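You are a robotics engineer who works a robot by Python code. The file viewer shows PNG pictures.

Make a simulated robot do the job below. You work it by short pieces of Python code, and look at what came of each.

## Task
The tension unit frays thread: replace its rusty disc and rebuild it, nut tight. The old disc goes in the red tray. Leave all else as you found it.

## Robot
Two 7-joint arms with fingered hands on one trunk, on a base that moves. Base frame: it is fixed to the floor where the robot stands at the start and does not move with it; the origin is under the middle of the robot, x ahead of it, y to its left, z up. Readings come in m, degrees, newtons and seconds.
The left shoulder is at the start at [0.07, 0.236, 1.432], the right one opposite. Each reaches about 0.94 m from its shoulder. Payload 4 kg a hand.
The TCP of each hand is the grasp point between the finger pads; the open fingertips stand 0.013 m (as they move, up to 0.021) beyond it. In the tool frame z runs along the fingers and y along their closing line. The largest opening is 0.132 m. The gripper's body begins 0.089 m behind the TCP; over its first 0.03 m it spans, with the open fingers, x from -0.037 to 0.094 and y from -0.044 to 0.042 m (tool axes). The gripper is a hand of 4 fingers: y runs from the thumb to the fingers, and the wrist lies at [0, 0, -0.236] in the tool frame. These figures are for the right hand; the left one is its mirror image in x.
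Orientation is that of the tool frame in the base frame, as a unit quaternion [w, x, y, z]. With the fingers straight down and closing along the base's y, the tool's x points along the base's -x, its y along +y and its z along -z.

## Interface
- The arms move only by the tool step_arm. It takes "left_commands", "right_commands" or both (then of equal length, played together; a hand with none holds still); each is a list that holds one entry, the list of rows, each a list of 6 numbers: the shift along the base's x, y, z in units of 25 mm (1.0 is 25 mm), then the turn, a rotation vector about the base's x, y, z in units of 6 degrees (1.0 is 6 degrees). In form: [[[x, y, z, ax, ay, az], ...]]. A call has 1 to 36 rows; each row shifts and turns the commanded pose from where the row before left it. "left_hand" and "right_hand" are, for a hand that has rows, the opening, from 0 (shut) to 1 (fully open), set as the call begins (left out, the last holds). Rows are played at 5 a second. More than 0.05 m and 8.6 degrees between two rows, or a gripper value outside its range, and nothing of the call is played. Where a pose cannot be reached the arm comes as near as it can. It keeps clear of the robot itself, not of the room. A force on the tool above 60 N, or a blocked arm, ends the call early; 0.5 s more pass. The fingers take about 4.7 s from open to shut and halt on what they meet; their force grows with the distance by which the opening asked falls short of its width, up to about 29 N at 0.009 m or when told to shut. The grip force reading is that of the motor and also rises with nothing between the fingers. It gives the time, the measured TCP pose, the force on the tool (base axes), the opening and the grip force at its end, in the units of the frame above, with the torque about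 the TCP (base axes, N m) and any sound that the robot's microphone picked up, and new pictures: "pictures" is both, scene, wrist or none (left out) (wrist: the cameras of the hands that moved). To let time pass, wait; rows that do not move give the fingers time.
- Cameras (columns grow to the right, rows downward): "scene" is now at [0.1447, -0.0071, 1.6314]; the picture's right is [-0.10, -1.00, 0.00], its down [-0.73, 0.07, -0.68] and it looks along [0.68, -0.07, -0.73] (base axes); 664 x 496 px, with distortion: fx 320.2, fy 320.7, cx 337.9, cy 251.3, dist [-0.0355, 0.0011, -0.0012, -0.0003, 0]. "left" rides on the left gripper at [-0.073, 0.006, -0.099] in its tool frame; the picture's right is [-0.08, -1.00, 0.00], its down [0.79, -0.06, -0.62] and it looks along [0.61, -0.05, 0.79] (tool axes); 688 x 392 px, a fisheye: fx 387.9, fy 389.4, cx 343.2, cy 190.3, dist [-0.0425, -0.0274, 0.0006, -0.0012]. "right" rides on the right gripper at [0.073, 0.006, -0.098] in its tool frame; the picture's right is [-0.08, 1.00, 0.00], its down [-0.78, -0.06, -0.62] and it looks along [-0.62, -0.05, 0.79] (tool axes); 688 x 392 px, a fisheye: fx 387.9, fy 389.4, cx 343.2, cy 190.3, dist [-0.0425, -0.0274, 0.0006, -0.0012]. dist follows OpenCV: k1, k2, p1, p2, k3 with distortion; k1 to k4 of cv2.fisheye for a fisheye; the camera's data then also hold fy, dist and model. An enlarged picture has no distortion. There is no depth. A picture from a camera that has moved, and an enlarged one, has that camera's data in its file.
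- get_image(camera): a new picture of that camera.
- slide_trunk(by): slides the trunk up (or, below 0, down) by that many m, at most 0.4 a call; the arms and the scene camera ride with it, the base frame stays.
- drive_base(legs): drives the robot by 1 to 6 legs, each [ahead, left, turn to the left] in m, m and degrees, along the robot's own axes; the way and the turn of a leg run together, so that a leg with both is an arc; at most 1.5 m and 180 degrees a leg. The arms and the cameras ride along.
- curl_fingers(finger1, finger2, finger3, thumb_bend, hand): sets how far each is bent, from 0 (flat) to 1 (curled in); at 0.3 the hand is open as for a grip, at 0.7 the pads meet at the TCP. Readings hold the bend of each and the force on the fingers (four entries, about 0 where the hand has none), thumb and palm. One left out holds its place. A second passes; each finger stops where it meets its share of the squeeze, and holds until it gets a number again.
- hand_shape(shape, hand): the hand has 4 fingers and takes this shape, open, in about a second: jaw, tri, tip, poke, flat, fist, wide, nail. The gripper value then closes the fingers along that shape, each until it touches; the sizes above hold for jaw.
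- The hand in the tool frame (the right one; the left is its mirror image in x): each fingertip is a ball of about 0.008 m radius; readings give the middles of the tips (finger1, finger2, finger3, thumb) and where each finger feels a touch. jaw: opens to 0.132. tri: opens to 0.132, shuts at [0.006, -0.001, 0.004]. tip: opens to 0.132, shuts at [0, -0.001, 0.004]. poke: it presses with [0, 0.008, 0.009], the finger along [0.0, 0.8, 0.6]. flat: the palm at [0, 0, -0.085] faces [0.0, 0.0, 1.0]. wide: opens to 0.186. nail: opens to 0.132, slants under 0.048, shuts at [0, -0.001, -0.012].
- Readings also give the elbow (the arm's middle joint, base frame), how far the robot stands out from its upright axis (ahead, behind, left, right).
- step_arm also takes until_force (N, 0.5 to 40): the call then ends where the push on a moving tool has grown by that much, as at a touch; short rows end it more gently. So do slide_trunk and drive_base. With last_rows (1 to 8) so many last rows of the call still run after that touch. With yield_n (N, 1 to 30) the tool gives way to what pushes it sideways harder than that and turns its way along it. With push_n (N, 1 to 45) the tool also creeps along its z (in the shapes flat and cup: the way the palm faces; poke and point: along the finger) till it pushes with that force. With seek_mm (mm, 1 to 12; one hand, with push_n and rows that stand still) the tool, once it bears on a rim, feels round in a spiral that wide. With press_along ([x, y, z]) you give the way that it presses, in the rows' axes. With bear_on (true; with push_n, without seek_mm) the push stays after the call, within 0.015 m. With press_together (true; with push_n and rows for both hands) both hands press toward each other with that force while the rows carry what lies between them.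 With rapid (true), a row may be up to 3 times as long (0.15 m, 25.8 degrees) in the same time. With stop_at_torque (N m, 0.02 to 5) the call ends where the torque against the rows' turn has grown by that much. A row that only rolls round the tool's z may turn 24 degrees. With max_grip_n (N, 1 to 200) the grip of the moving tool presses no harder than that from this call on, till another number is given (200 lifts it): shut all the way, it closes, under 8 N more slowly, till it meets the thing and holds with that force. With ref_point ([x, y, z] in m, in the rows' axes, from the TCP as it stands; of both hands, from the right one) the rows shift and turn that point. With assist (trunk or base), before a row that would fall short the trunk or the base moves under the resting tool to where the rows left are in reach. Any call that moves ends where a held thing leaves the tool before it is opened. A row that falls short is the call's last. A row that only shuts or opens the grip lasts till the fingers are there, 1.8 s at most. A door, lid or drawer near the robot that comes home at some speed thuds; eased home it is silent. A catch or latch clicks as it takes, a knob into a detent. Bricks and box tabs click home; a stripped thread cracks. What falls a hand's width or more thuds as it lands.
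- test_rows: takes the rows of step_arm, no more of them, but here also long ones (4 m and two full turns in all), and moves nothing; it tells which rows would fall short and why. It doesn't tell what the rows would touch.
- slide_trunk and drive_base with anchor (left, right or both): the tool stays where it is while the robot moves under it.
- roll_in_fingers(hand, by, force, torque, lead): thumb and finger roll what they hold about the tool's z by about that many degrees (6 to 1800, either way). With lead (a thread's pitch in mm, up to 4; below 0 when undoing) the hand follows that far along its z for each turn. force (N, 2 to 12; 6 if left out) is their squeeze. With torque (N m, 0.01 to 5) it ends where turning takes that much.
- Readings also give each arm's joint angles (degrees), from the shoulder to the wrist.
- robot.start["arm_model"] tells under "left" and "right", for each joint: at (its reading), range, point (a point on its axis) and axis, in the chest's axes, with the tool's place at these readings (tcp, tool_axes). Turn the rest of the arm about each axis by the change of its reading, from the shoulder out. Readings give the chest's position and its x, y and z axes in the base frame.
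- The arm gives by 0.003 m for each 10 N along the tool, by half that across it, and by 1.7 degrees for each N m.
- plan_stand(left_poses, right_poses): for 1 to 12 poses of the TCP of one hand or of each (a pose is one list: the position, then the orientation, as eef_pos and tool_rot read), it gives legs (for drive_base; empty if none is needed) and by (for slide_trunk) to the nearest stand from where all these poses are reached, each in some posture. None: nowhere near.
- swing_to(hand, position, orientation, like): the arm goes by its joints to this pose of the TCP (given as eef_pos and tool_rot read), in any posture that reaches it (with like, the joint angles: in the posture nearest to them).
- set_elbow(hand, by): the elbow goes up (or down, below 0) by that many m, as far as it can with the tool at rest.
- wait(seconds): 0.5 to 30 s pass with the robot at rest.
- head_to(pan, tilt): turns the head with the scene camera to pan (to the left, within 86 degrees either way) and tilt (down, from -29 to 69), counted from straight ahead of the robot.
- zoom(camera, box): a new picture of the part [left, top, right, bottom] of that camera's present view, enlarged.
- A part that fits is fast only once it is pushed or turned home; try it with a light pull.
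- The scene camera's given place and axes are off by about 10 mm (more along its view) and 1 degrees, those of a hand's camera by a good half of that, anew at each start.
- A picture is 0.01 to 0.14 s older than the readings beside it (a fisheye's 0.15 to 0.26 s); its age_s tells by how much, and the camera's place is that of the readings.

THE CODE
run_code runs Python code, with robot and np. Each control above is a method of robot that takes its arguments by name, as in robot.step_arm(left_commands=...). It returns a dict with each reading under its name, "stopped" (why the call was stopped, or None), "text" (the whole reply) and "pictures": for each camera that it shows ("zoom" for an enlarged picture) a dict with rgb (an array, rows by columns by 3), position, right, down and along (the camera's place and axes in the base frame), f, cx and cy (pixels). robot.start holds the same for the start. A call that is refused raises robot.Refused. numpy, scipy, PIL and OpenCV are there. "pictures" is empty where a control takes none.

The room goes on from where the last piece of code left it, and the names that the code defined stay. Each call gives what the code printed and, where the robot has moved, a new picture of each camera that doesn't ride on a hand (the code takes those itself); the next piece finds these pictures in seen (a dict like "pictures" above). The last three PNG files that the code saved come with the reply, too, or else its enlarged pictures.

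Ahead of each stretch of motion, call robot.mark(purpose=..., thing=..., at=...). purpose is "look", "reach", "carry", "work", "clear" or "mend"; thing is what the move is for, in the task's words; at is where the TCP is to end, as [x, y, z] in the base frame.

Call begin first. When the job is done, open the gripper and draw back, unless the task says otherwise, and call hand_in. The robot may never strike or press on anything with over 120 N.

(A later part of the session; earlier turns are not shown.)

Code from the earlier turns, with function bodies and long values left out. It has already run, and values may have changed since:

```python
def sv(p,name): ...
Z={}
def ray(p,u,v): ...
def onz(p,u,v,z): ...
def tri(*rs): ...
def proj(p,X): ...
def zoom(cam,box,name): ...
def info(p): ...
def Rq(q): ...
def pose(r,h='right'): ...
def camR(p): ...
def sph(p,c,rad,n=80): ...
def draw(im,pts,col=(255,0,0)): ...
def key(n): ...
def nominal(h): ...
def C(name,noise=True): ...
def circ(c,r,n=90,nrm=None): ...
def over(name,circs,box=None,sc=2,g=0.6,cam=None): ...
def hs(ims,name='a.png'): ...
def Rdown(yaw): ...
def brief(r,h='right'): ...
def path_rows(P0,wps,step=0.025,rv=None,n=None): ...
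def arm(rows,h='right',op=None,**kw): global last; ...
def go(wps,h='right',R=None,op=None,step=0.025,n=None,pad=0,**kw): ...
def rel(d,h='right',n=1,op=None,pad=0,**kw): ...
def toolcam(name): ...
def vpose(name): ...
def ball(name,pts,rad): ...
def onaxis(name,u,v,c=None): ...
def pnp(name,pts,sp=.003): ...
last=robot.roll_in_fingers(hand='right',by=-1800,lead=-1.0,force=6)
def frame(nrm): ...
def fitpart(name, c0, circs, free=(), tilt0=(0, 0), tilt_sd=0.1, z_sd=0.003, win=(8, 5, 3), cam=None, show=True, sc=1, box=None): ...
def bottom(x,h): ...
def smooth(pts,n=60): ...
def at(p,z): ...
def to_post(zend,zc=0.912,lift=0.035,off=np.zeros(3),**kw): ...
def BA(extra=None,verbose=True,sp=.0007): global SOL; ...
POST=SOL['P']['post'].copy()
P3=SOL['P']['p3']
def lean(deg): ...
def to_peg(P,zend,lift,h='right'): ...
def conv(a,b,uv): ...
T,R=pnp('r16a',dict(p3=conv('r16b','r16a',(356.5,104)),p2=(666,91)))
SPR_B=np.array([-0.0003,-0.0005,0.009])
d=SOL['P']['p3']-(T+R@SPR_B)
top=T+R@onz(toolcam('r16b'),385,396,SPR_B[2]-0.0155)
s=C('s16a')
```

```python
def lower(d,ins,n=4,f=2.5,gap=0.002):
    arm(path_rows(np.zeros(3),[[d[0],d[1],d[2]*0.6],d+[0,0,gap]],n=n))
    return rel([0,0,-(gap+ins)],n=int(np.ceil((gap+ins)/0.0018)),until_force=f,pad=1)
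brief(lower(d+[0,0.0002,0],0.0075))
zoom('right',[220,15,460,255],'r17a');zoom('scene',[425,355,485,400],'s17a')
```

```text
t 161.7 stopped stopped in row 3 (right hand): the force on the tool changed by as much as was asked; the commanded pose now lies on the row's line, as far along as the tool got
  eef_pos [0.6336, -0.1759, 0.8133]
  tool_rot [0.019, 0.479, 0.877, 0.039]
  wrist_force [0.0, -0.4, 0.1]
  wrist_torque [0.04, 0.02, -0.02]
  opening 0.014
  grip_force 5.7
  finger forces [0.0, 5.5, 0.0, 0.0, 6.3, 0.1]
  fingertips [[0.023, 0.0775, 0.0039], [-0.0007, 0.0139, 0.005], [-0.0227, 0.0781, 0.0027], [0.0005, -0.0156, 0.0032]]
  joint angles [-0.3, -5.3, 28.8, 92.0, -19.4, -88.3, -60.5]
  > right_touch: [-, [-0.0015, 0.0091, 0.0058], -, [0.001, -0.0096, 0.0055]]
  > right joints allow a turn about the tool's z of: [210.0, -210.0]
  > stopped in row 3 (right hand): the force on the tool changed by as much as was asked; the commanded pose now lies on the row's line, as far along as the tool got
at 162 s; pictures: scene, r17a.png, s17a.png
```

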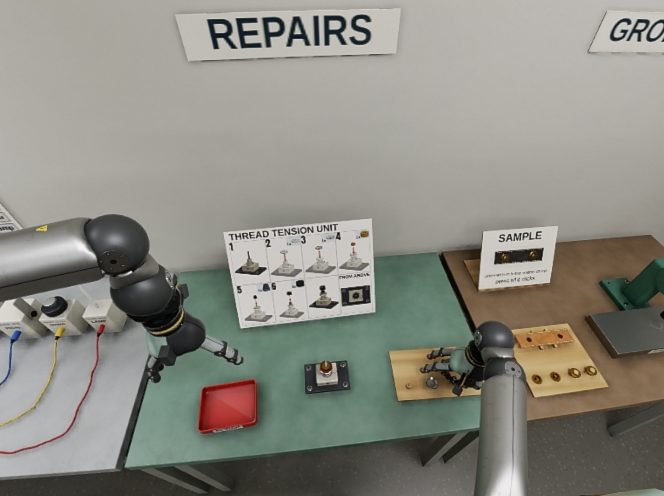

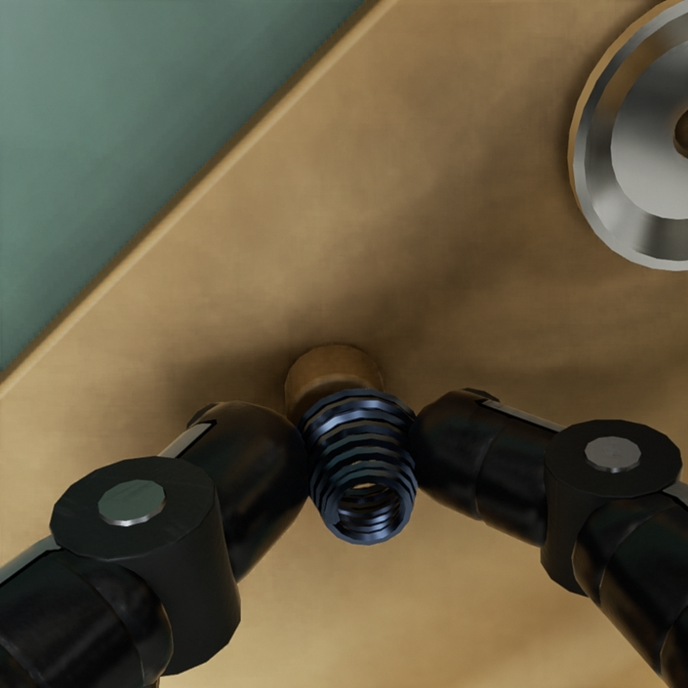

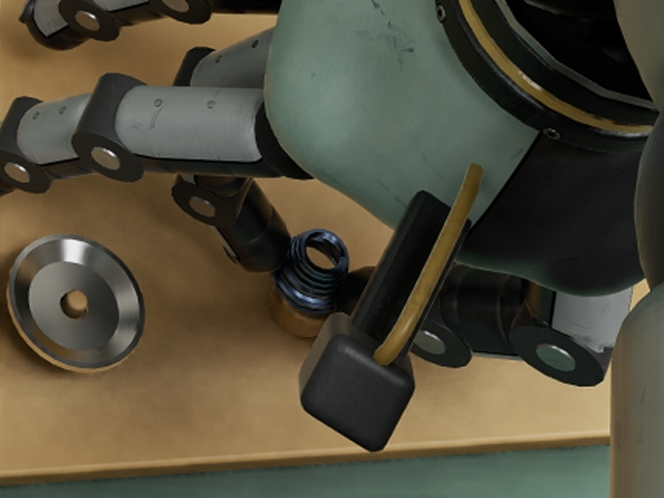

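```python
def upv(R): 
    n=R.T@np.array([0,0,-1.]);return (n[0]/n[2],n[1]/n[2])
P3=SOL['P']['p3'];P2=SOL['P']['p2']
ims=[]
for n in ['r16a','r17a']:
    T,R=vpose(n)
    x,im=fitpart(n,R.T@(P3-[0,0,.016]-T),[[0,.0073,[(-85,85)]]],tilt0=upv(R),tilt_sd=1e-4,z_sd=1e-5,win=(12,6,3),box=[220,230,520,560],sc=2);ims.append(im)
    print(T,'peg - spring bottom',R@(x[:3]-SPR_B))
    x,im=fitpart(n,R.T@(P2-[0,0,.003]-T),[[0,.0165,[(170,280)]],[0.0018,.0165,[(-50,-10)]]],tilt0=upv(R),tilt_sd=1e-4,z_sd=1e-5,win=(12,6,3),box=[500,0,688,300],sc=2);ims.append(im)
    print(T,'disc - spring bottom',R@(x[:3]-SPR_B))
hs(ims)
```

```text
r16a c mm [-1.91 -2.15 51.74] tilt deg [-0.2 -5.1] free [] med px 0.52
[ 0.6284 -0.1753  0.8407] peg - spring bottom [ 0.0026 -0.0001 -0.0427]
r16a c mm [34.32 46.57 43.06] tilt deg [-0.2 -5.1] free [] med px 2.3
[ 0.6284 -0.1753  0.8407] disc - spring bottom [ 0.0233  0.0562 -0.0296]
r17a c mm [-0.29 -3.57 24.51] tilt deg [-0.2 -5. ] free [] med px 1.25
[ 0.632  -0.1757  0.8136] peg - spring bottom [-0.0015 -0.0009 -0.0157]
r17a c mm [35.38 45.33 15.76] tilt deg [-0.2 -5. ] free [] med px 1.48
[ 0.632  -0.1757  0.8136] disc - spring bottom [ 0.0198  0.055  -0.0026]
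at 162 s; pictures: a.png
```

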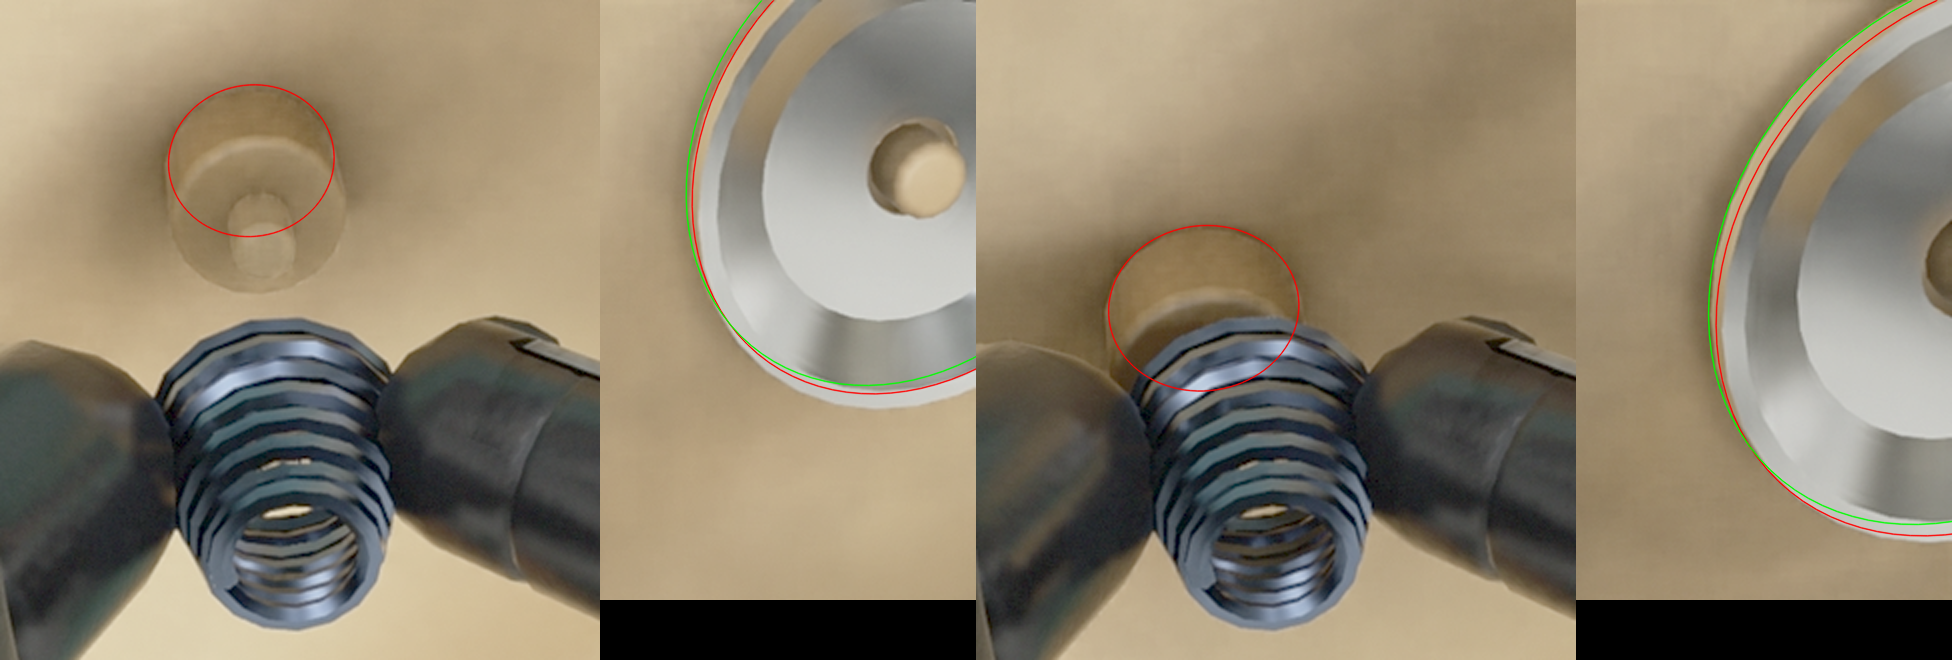

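```python
rel([-0.0015,-0.0009,0.0003],pad=1)
brief(rel([0,0,-0.0078],n=5,until_force=2.5,pad=1))
zoom('right',[220,15,460,255],'r18a');zoom('scene',[425,355,485,400],'s18a')
n='r18a';T,R=vpose(n)
x,im=fitpart(n,R.T@(P3-[0,0,.016]-T),[[0,.0073,[(-85,85)]]],tilt0=upv(R),tilt_sd=1e-4,z_sd=1e-5,win=(12,6,3),box=[220,230,520,560],sc=2);hs([im])
print(T,'peg - spring bottom',R@(x[:3]-SPR_B))
```

```text
t 163.7 stopped stopped in row 6 (right hand): the force on the tool changed by as much as was asked; the commanded pose now lies on the row's line, as far along as the tool got
  eef_pos [0.632, -0.1761, 0.8086]
  tool_rot [0.019, 0.479, 0.877, 0.039]
  wrist_force [0.1, 0.7, -0.3]
  wrist_torque [0.05, -0.03, -0.02]
  opening 0.0141
  grip_force 6.4
  finger forces [0.0, 6.0, 0.0, 0.0, 5.8, 0.0]
  fingertips [[0.023, 0.0775, 0.0039], [-0.0007, 0.0139, 0.005], [-0.0227, 0.0781, 0.0027], [0.0005, -0.0156, 0.0032]]
  joint angles [-0.4, -5.1, 28.9, 91.3, -19.5, -87.5, -60.5]
  > right_touch: [-, [-0.0009, 0.0092, 0.0046], -, [0.0008, -0.0094, 0.0055]]
  > right joints allow a turn about the tool's z of: [200.0, -210.0]
  > stopped in row 6 (right hand): the force on the tool changed by as much as was asked; the commanded pose now lies on the row's line, as far along as the tool got
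r18a c mm [-1.28 -1.42 19.74] tilt deg [-0.2 -5. ] free [] med px 0.45
[ 0.6314 -0.1755  0.8088] peg - spring bottom [ 0.0005 -0.0008 -0.0108]
at 164 s; pictures: scene, r18a.png, s18a.png, a.png
```

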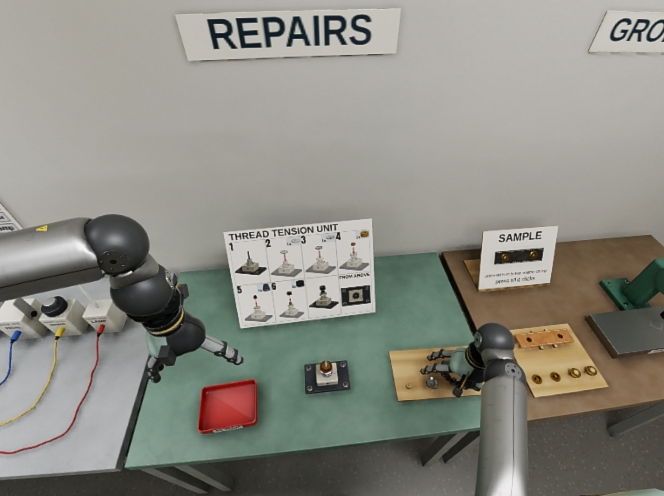

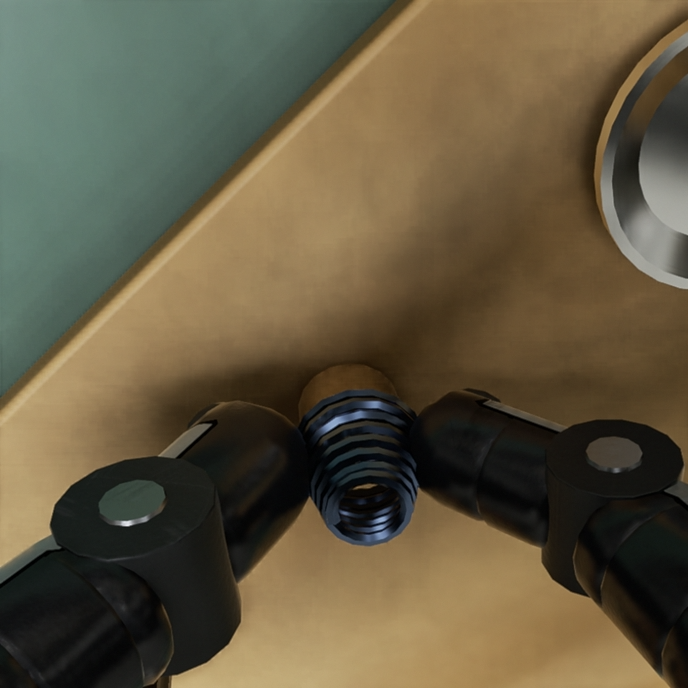

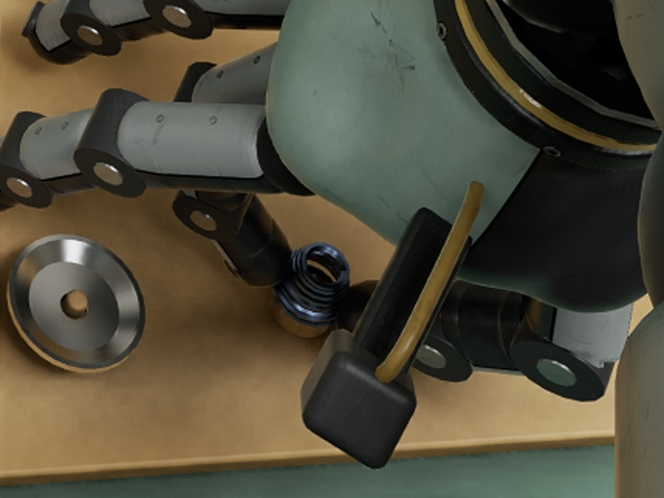

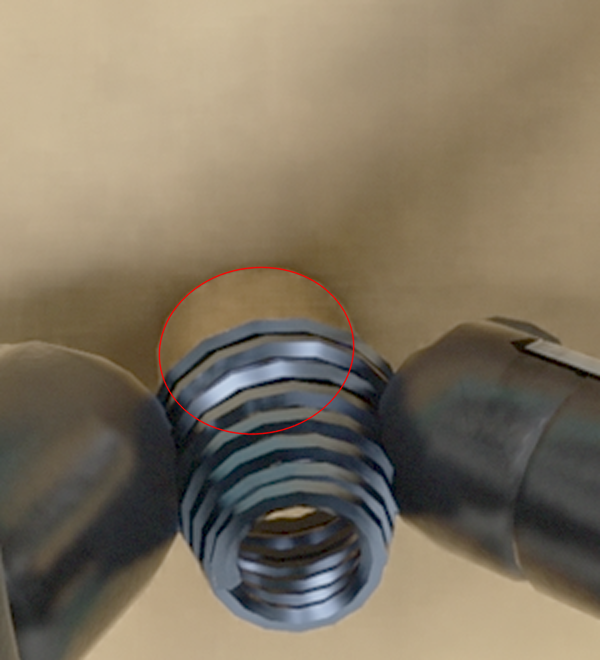

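```python
robot.mark(purpose='clear',thing='spring',at=[P3[0],P3[1],0.845])
arm([[0]*6],op=0.028)
zoom('right',[220,15,460,255],'r19a')
robot.mark(purpose='reach',thing='spacer',at=[POST[0],POST[1],0.862])
R0=lean(2.5)
def to_post(zend,zc=0.912,lift=0.035,off=np.zeros(3),**kw):
    T,R=pose(last);E=at(POST+off,zend)
    return go(smooth([T,T+[0,0,lift*0.6],T+[0,0,lift*1.4],at(T+(E-T)*0.35,zc),at(T+(E-T)*0.85,zc),at(E,zc),E]),R=R0,step=0.034,pad=4,**kw)
brief(to_post(0.880))
zoom('right',[220,15,460,255],'r20a');zoom('scene',[425,355,485,400],'s20a')
```

```text
t 169.2 stopped None
  eef_pos [0.7886, 0.1212, 0.8801]
  tool_rot [0.011, 0.482, 0.876, 0.02]
  wrist_force [0.4, 0.4, -0.4]
  wrist_torque [0.02, 0.01, -0.01]
  opening 0.0272
  grip_force 0.0
  finger forces [0.1, 0.1, 0.0, 0.1, 0.0, 0.1]
  fingertips [[0.0233, 0.0983, -0.0087], [0.0003, 0.0218, 0.0051], [-0.0218, 0.1018, -0.0121], [-0.0006, -0.0238, 0.004]]
  joint angles [9.7, -6.7, -23.0, 86.6, -11.1, -95.6, -16.0]
  > right joints allow a turn about the tool's z of: [160.0, -50.0]
at 169 s; pictures: scene, r19a.png, r20a.png, s20a.png
```

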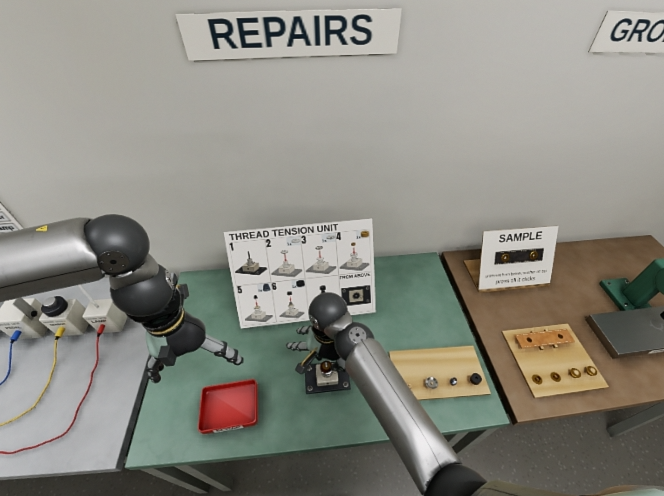

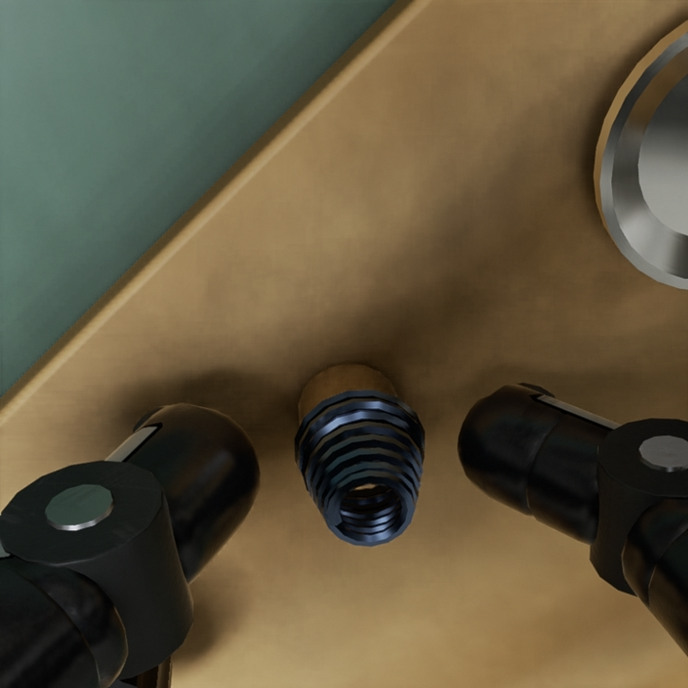

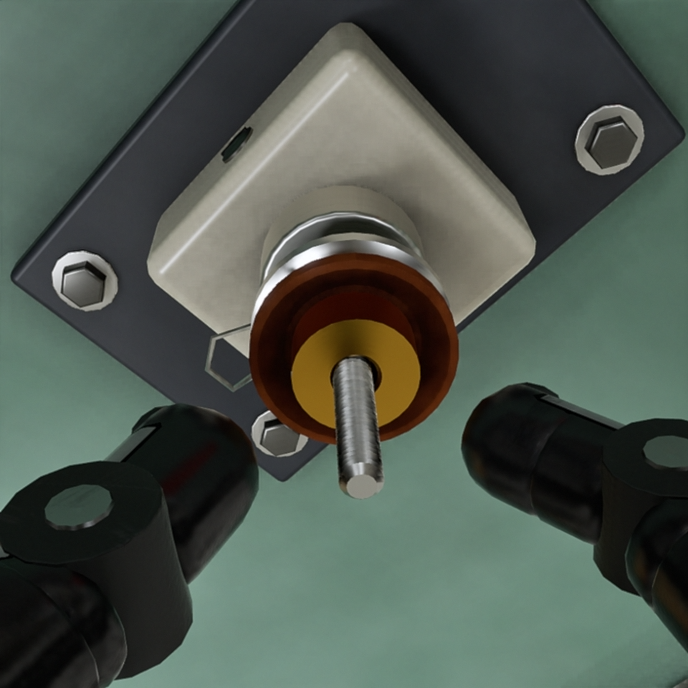

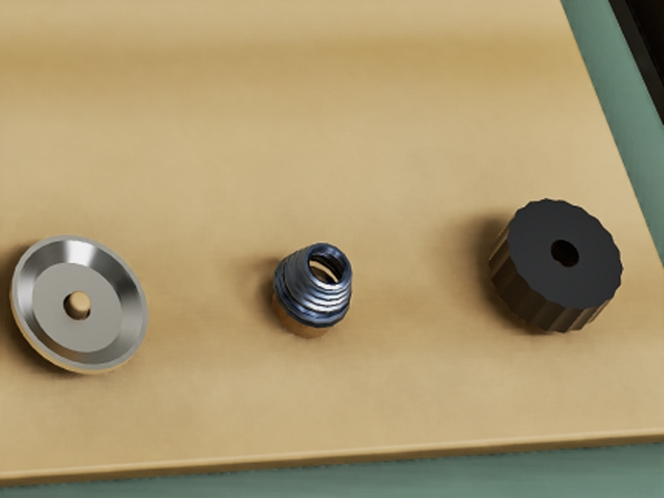

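```python
T,R=pnp('r20a',dict(bNR=(82,287),bFL=(614,144.5),post=(361.5,487)));print(R.T@(POST-T))
zoom('right',[285,75,400,190],'r20b')
zt=POST[2]
x,im1=fitpart('r20b',R.T@(at(POST,zt-.0272)-T),[[0,.0098,[(-155,155)]],[0,.0036,[(-110,110)]],[.009,.0098,[(-70,70)]]],free=[(0,1),(1,1),(2,0)],tilt0=upv(R),tilt_sd=1e-4,z_sd=1e-5);print(T+R@x[:3]-POST)
x,im2=fitpart('r20b',R.T@(at(POST,zt-.0332)-T),[[0,.0165,[(90,165),(195,270)]],[0.0018,.0165,[(-70,70)]]],free=[(0,1),(1,0)],tilt0=upv(R),tilt_sd=1e-4,z_sd=1e-5);print(T+R@x[:3]-POST)
hs([im1,im2])
```

```text
pnp [-0.0006 -0.0009 -0.0009  0.0002  0.0008  0.0005] res [ 0.2 -0.  -0.4 -0.4  0.1  0.3]
TCP [0.7887 0.1216 0.8794] tilt [ 0.114  -0.1218 -0.2434]
[ 0.0013  0.0008 -0.004 ]
r20b c mm [ 1.54 -0.05 23.22] tilt deg [-0.  -2.7] free [9.71 3.46 8.62] med px 0.44
[ 0.0003  0.0005 -0.0272]
r20b c mm [ 1.22 -0.32 29.21] tilt deg [-0.  -2.7] free [16.27  2.22] med px 0.52
[ 0.0004  0.0002 -0.0332]
at 169 s; pictures: r20b.png, a.png
```

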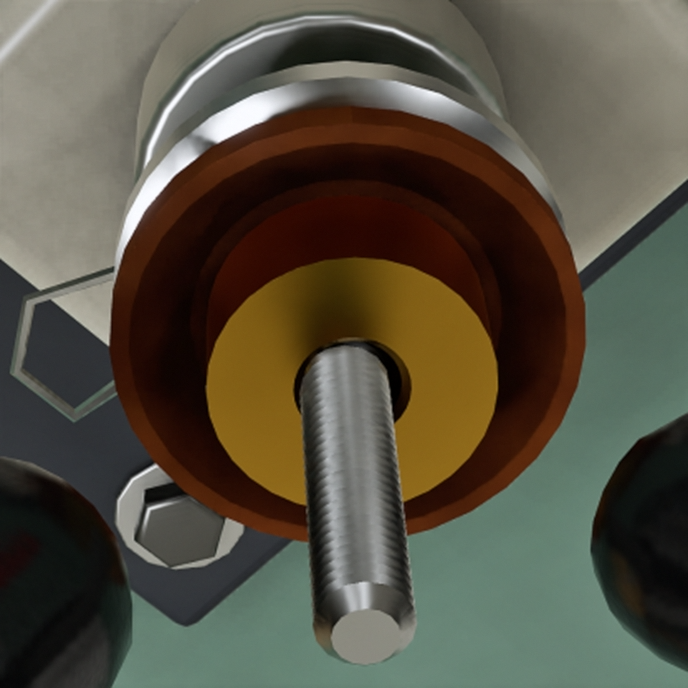

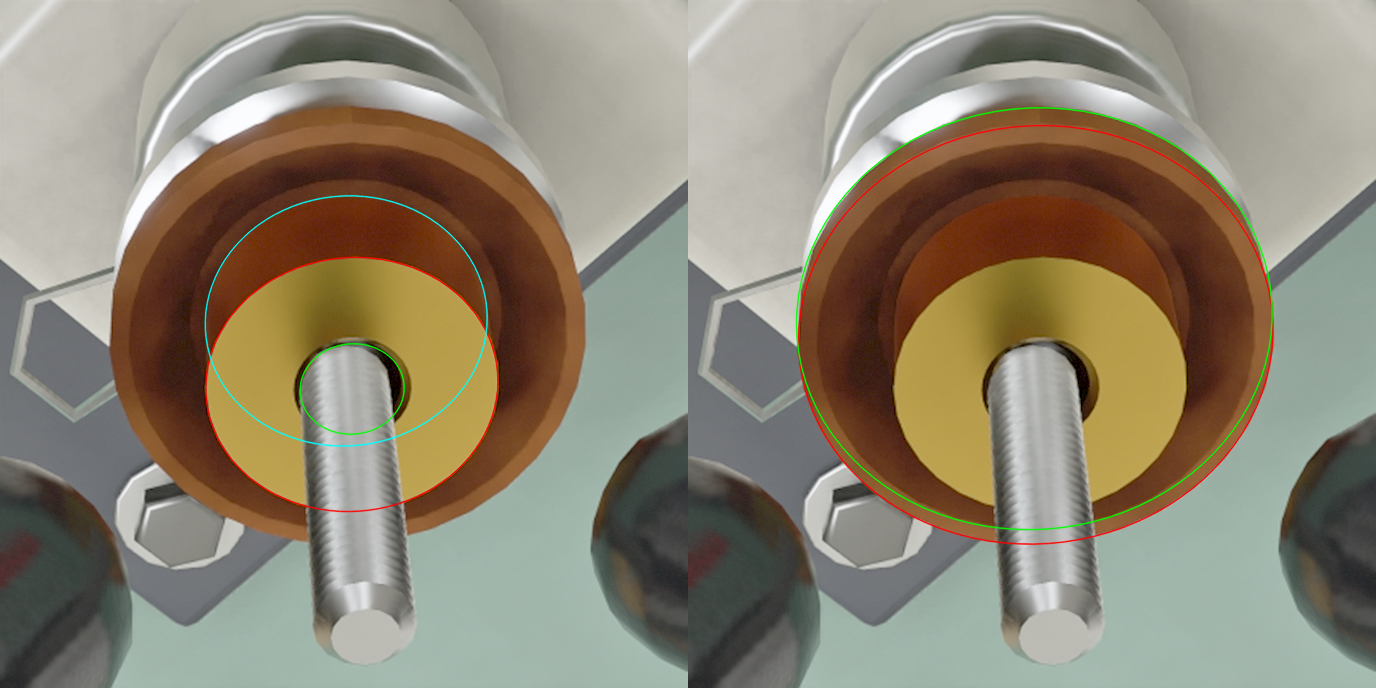

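```python
d=at(POST,0.8612)-T;print(d)
arm(path_rows(np.zeros(3),[[d[0],d[1],d[2]*0.5],d+[0,0,0.003]],n=3),op=0.024)
brief(rel([0,0,-0.003],n=2,pad=2,until_force=3))
zoom('right',[220,15,460,255],'r21a');zoom('left',[540,0,655,50],'l21')
```

```text
[-0.0002  0.0014 -0.0182]
t 171.1 stopped None
  eef_pos [0.7891, 0.1233, 0.861]
  tool_rot [0.011, 0.482, 0.876, 0.02]
  wrist_force [0.0, 0.4, -0.1]
  wrist_torque [-0.04, 0.02, -0.03]
  opening 0.0241
  grip_force 0.0
  finger forces [0.0, 0.0, 0.1, 0.0, 0.0, 0.0]
  fingertips [[0.0235, 0.0998, -0.0094], [0.0009, 0.0198, 0.0051], [-0.0225, 0.1006, -0.0101], [0.0001, -0.0212, 0.0025]]
  joint angles [9.7, -6.1, -23.6, 83.9, -10.9, -92.6, -15.6]
  > right joints allow a turn about the tool's z of: [110.0, -220.0]
at 171 s; pictures: scene, r21a.png, l21.png
```

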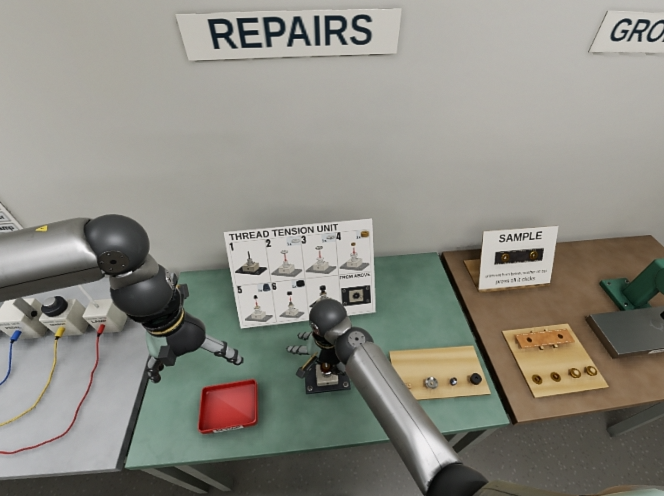

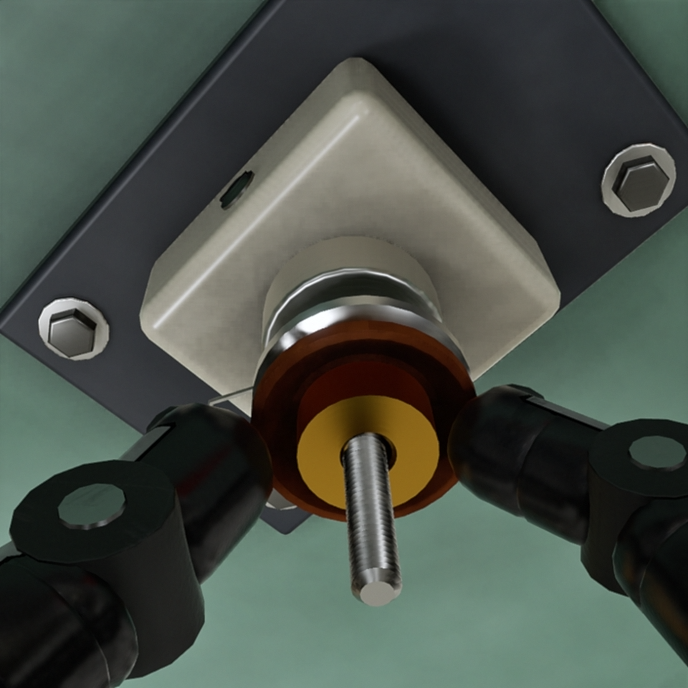

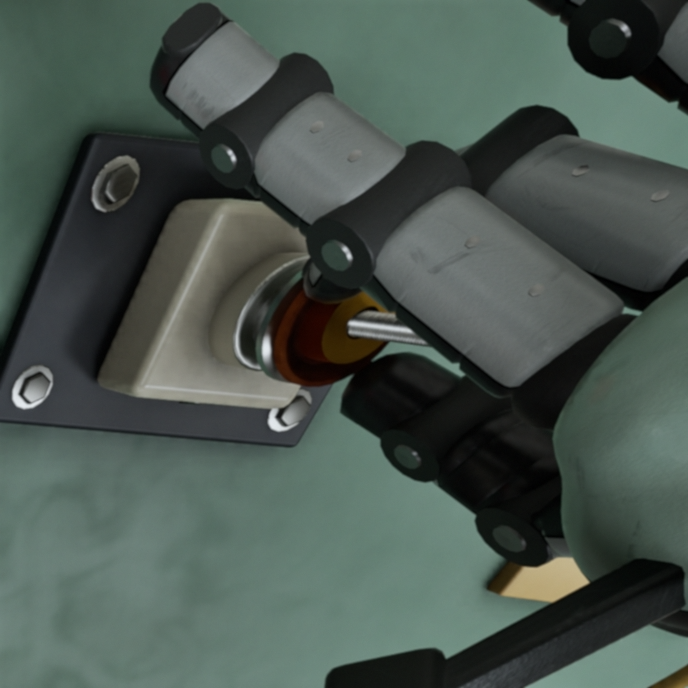

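```python
T,R=pnp('r21a',dict(bNR=(71,336.5),bFL=(644.5,186),post=(376.5,594)));print(R.T@(at(POST,0.856)-T))
SPC=[[0,.0097,[(-150,150)]],[.0087,.0097,[(-60,60)]]]
x,im1=fitpart('r21a',R.T@(at(POST,zt-.0272)-T),SPC,tilt0=upv(R),tilt_sd=1e-4);print(T+R@x[:3]-POST)
```

```text
pnp [ 0.0007 -0.001   0.0007  0.0002  0.0018  0.0001] res [ 0.2 -0.5 -0.9 -0.4  0.5  0.5]
TCP [0.7873 0.1224 0.8607] tilt [ 0.096  -0.0926 -0.2665]
[-0.0001  0.0011  0.0047]
r21a c mm [0.67 1.57 3.86] tilt deg [-0.  -2.6] free [] med px 0.24
[ 0.      0.0009 -0.0266]
at 171 s; pictures: none, as the robot has not moved
```

```python
d=R@np.array([0.0001,0.0013,0.0006])
brief(arm([list(d/0.025)+[0,0,0]]+[[0]*6]*5,op=0,max_grip_n=6))
zoom('right',[220,15,460,255],'r22a');zoom('right',[270,110,410,250],'r22b');zoom('left',[540,0,655,50],'l22')
```

```text
t 172.5 stopped None
  eef_pos [0.7899, 0.1238, 0.8621]
  tool_rot [0.011, 0.482, 0.876, 0.02]
  wrist_force [0.0, -1.4, 1.3]
  wrist_torque [-0.04, 0.02, 0.0]
  opening 0.0176
  grip_force 5.6
  finger forces [0.0, 4.7, 0.0, 0.0, 6.3, 0.0]
  fingertips [[0.0226, 0.0862, 0.0007], [-0.0006, 0.0161, 0.0054], [-0.0235, 0.0901, -0.0027], [-0.0001, -0.0179, 0.0023]]
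  joint angles [9.9, -6.2, -23.7, 83.6, -10.9, -92.6, -15.5]
  > right_touch: [-, [0.001, 0.0127, 0.0121], -, [0.0001, -0.0118, 0.0069]]
  > right joints allow a turn about the tool's z of: [110.0, -220.0]
at 173 s; pictures: scene, r22a.png, r22b.png, l22.png
```

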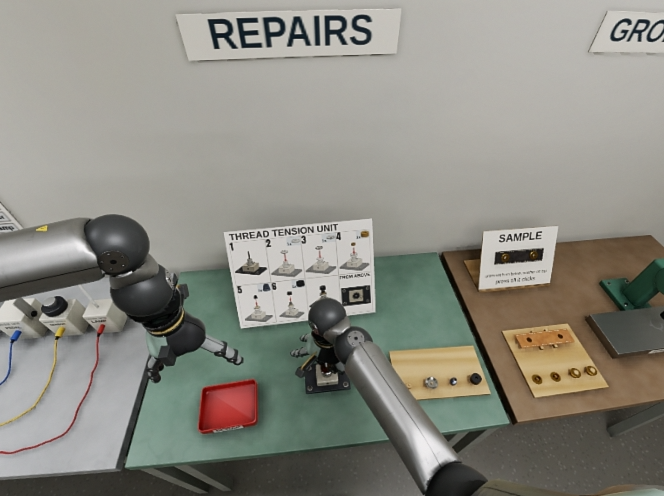

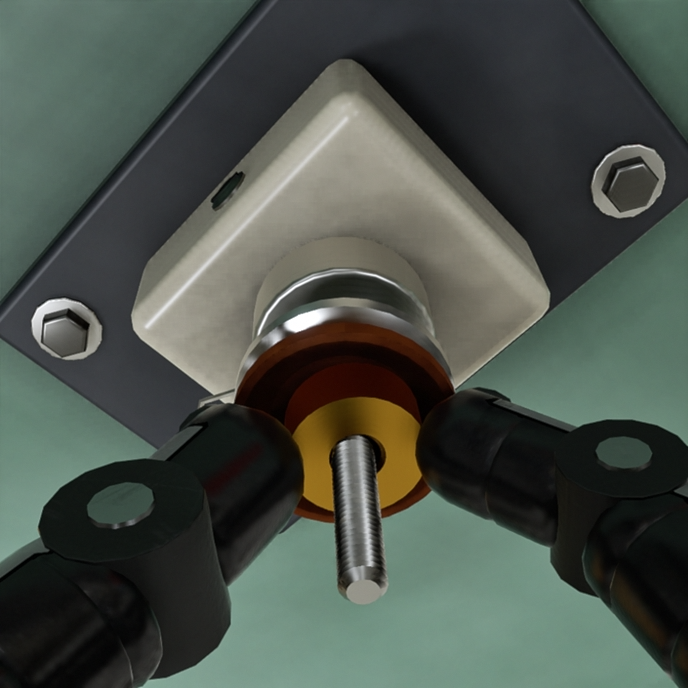

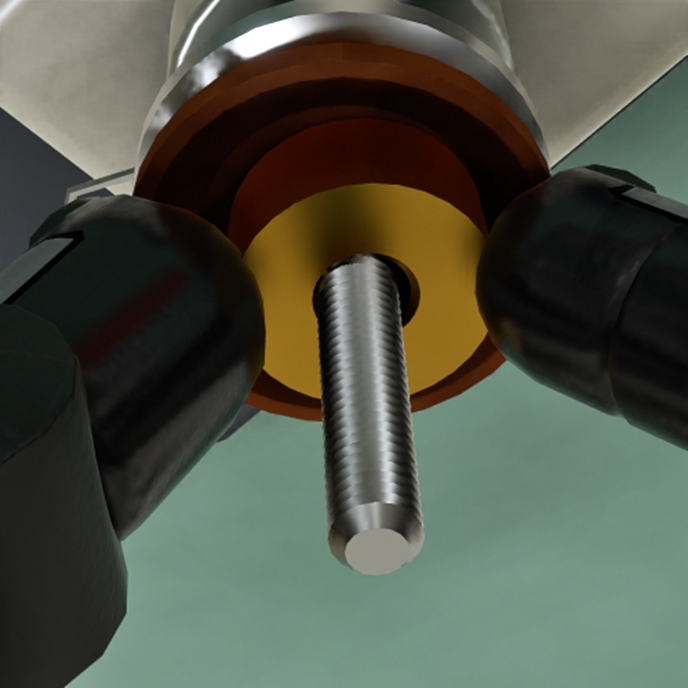

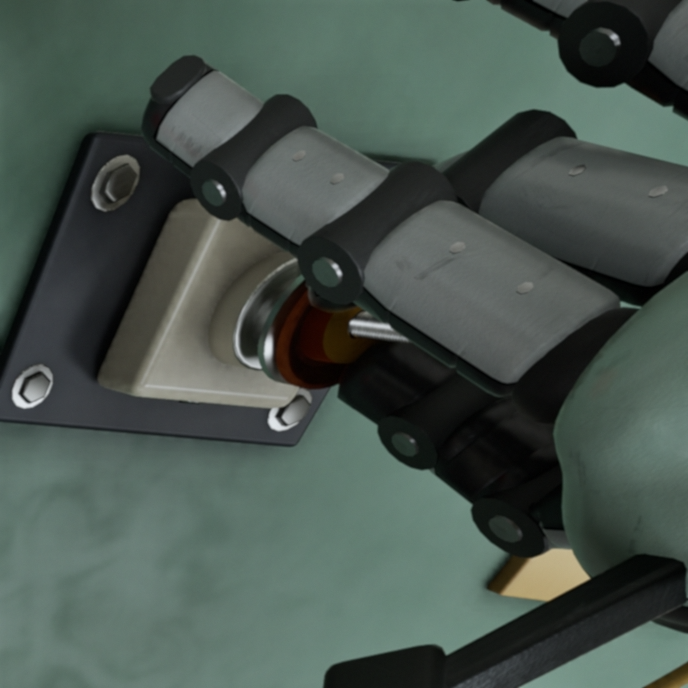

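```python
P1=SOL['P']['p1']
robot.mark(purpose='carry',thing='spacer',at=[P1[0],P1[1],0.812])
brief(arm([[0,0,z/25,0,0,0] for z in [0.4,0.4,0.5,0.7,1,1.5,2]]+[[0]*6]))
zoom('right',[220,15,460,255],'r23a');zoom('right',[270,110,410,250],'r23b');zoom('left',[540,0,655,50],'l23')
```

```text
t 174.6 stopped None
  eef_pos [0.7891, 0.1252, 0.8664]
  tool_rot [0.011, 0.482, 0.876, 0.02]
  wrist_force [1.5, -0.4, 0.3]
  wrist_torque [-0.02, -0.03, 0.03]
  opening 0.0093
  grip_force 3.4
  finger forces [0.0, 2.5, 0.0, 0.0, 1.7, 0.0]
  fingertips [[0.0222, 0.0835, 0.0022], [0.0003, 0.0084, 0.0028], [-0.0229, 0.0894, -0.0023], [-0.001, -0.0122, 0.0022]]
  joint angles [9.8, -6.4, -23.5, 84.6, -11.0, -93.6, -15.6]
  > right_touch: [-, [-0.0009, 0.0024, 0.0028], -, [-0.0011, -0.0041, 0.0035]]
  > right joints allow a turn about the tool's z of: [120.0, -90.0]
at 175 s; pictures: scene, r23a.png, r23b.png, l23.png
```

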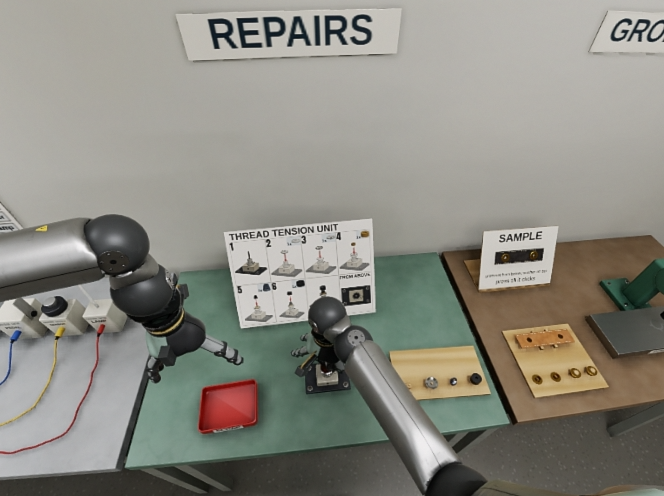

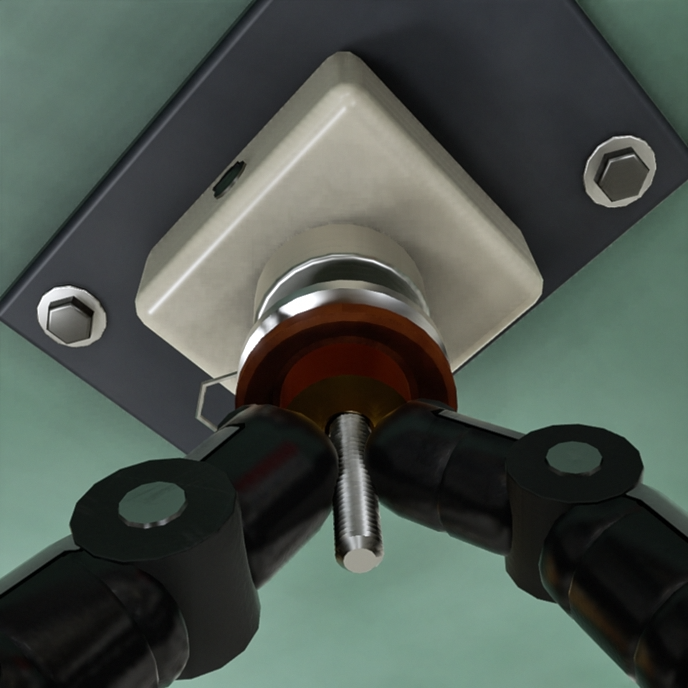

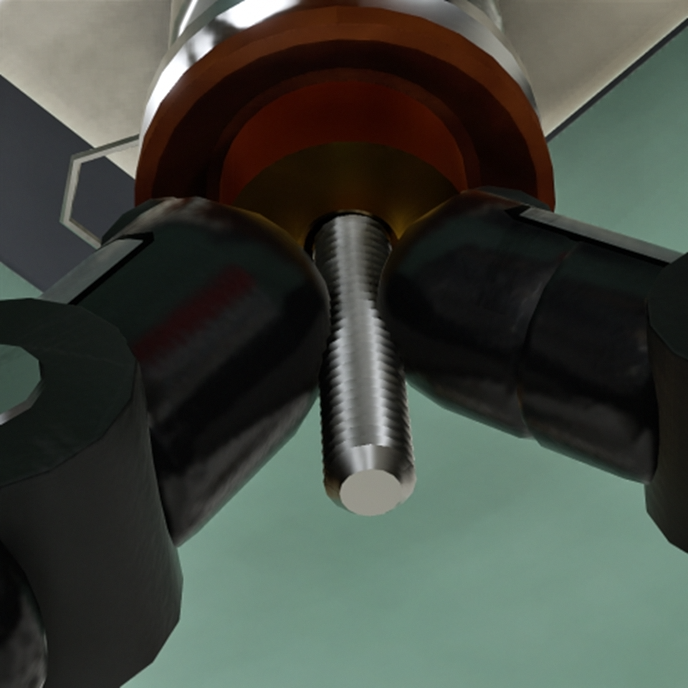

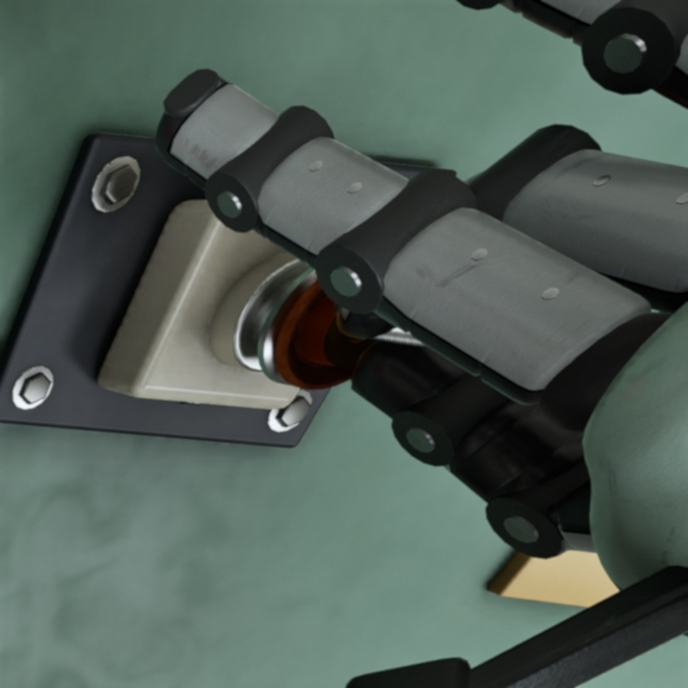

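```python
robot.mark(purpose='mend',thing='spacer',at=[POST[0],POST[1],0.855])
last=robot.hand_shape(shape='nail',hand='right');brief(last)
brief(arm([[0]*6]*12,op=0.028))
zoom('right',[200,30,490,320],'r24a');zoom('left',[540,0,655,50],'l24');zoom('scene',[290,335,360,396],'s24')
```

```text
t 175.5 stopped None
  eef_pos [0.7891, 0.1252, 0.8663]
  tool_rot [0.011, 0.482, 0.876, 0.02]
  wrist_force [0.3, 0.3, 0.4]
  wrist_torque [0.01, 0.03, 0.01]
  opening 0.1313
  grip_force 0.1
  finger forces [0.1, 0.0, 0.0, 0.0, 0.0, 0.1]
  fingertips [[0.0227, 0.0985, -0.0093], [-0.0003, 0.0709, 0.0057], [-0.0236, 0.0985, -0.0079], [-0.0011, -0.0712, 0.0059]]
  joint angles [9.8, -6.4, -23.6, 84.6, -11.0, -93.6, -15.6]
t 180.0 stopped None
  eef_pos [0.7892, 0.1252, 0.8663]
  tool_rot [0.011, 0.482, 0.876, 0.02]
  wrist_force [-0.7, 1.0, -0.9]
  wrist_torque [0.0, 0.04, 0.0]
  opening 0.0282
  grip_force 0.0
  finger forces [0.0, 0.0, 0.0, 0.0, 0.1, 0.0]
  fingertips [[0.0232, 0.1015, -0.0105], [-0.0005, 0.0226, -0.0111], [-0.0236, 0.1013, -0.0099], [-0.0002, -0.0229, -0.012]]
  joint angles [9.8, -6.4, -23.6, 84.6, -11.0, -93.6, -15.6]
  > right joints allow a turn about the tool's z of: [120.0, -90.0]
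at 180 s; pictures: scene, r24a.png, l24.png, s24.png
```

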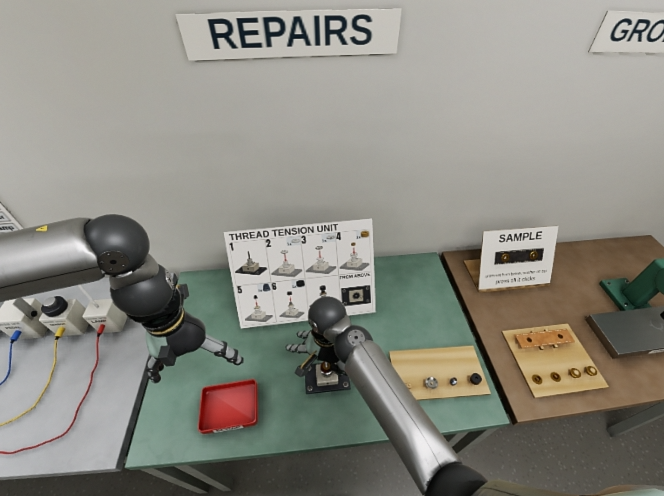

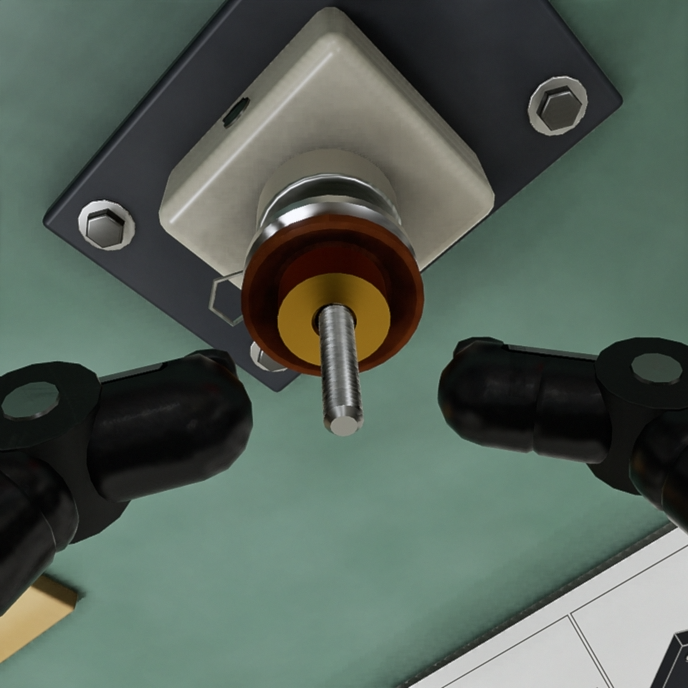

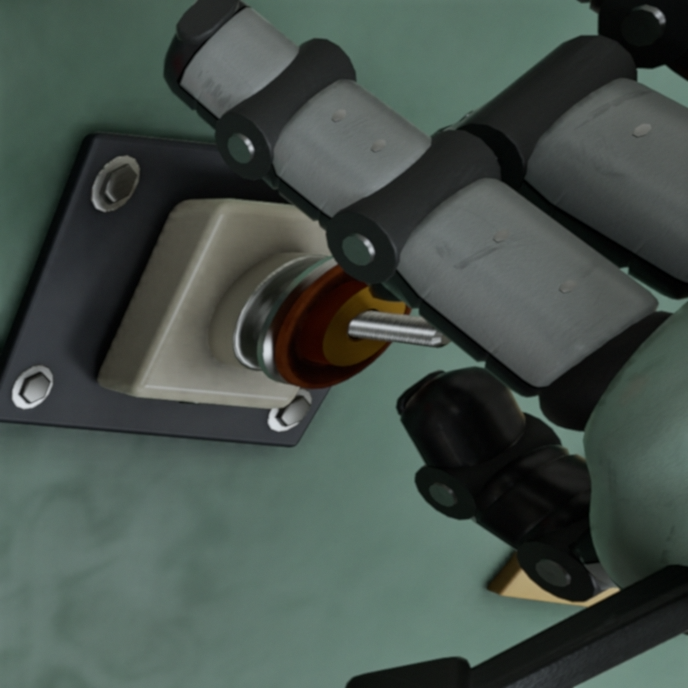

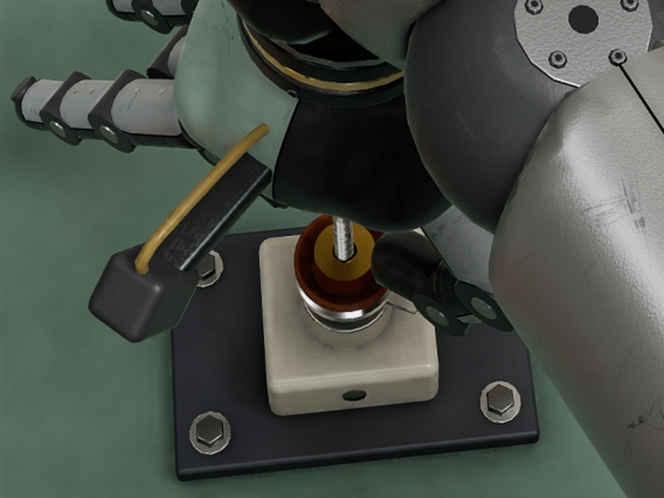

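```python
zoom('right',[215,140,330,255],'r24t');zoom('right',[365,130,480,245],'r24f')
T,R=pnp('r24a',dict(bNR=(104,230),bFL=(562,110.5),post=(344,426.5)));print(R.T@(POST-T))
ims=[]
for n,i,rad in [('r24t',3,.0095),('r24f',1,.008)]:
    p=toolcam(n);im=(255*(np.array(p['rgb'])/255.)**0.45).astype('uint8').copy();f=np.array(last['right_fingertips'][i])
    draw(im,sph(p,f,rad))
    for z in [-0.004,-0.002,0]: draw(im,proj(p,np.array([[0,-0.04,z],[0,0.04,z]])),(0,0,255))
    for y in [-.025,-.02,-.015,.015,.02,.025]: draw(im,proj(p,np.array([[0,y,-0.004],[0,y,0]])),(0,0,255))
    ims.append(im)
hs(ims)
```

```text
pnp [-0.0003 -0.0002  0.0002 -0.0004  0.0011  0.0016] res [ 0.3  0.7 -0.5 -1.   0.2  0.2]
TCP [0.7886 0.1236 0.8672] tilt [ 0.1053 -0.171  -0.2566]
[-0.0004  0.0004 -0.0162]
at 180 s; pictures: r24t.png, r24f.png, a.png
```

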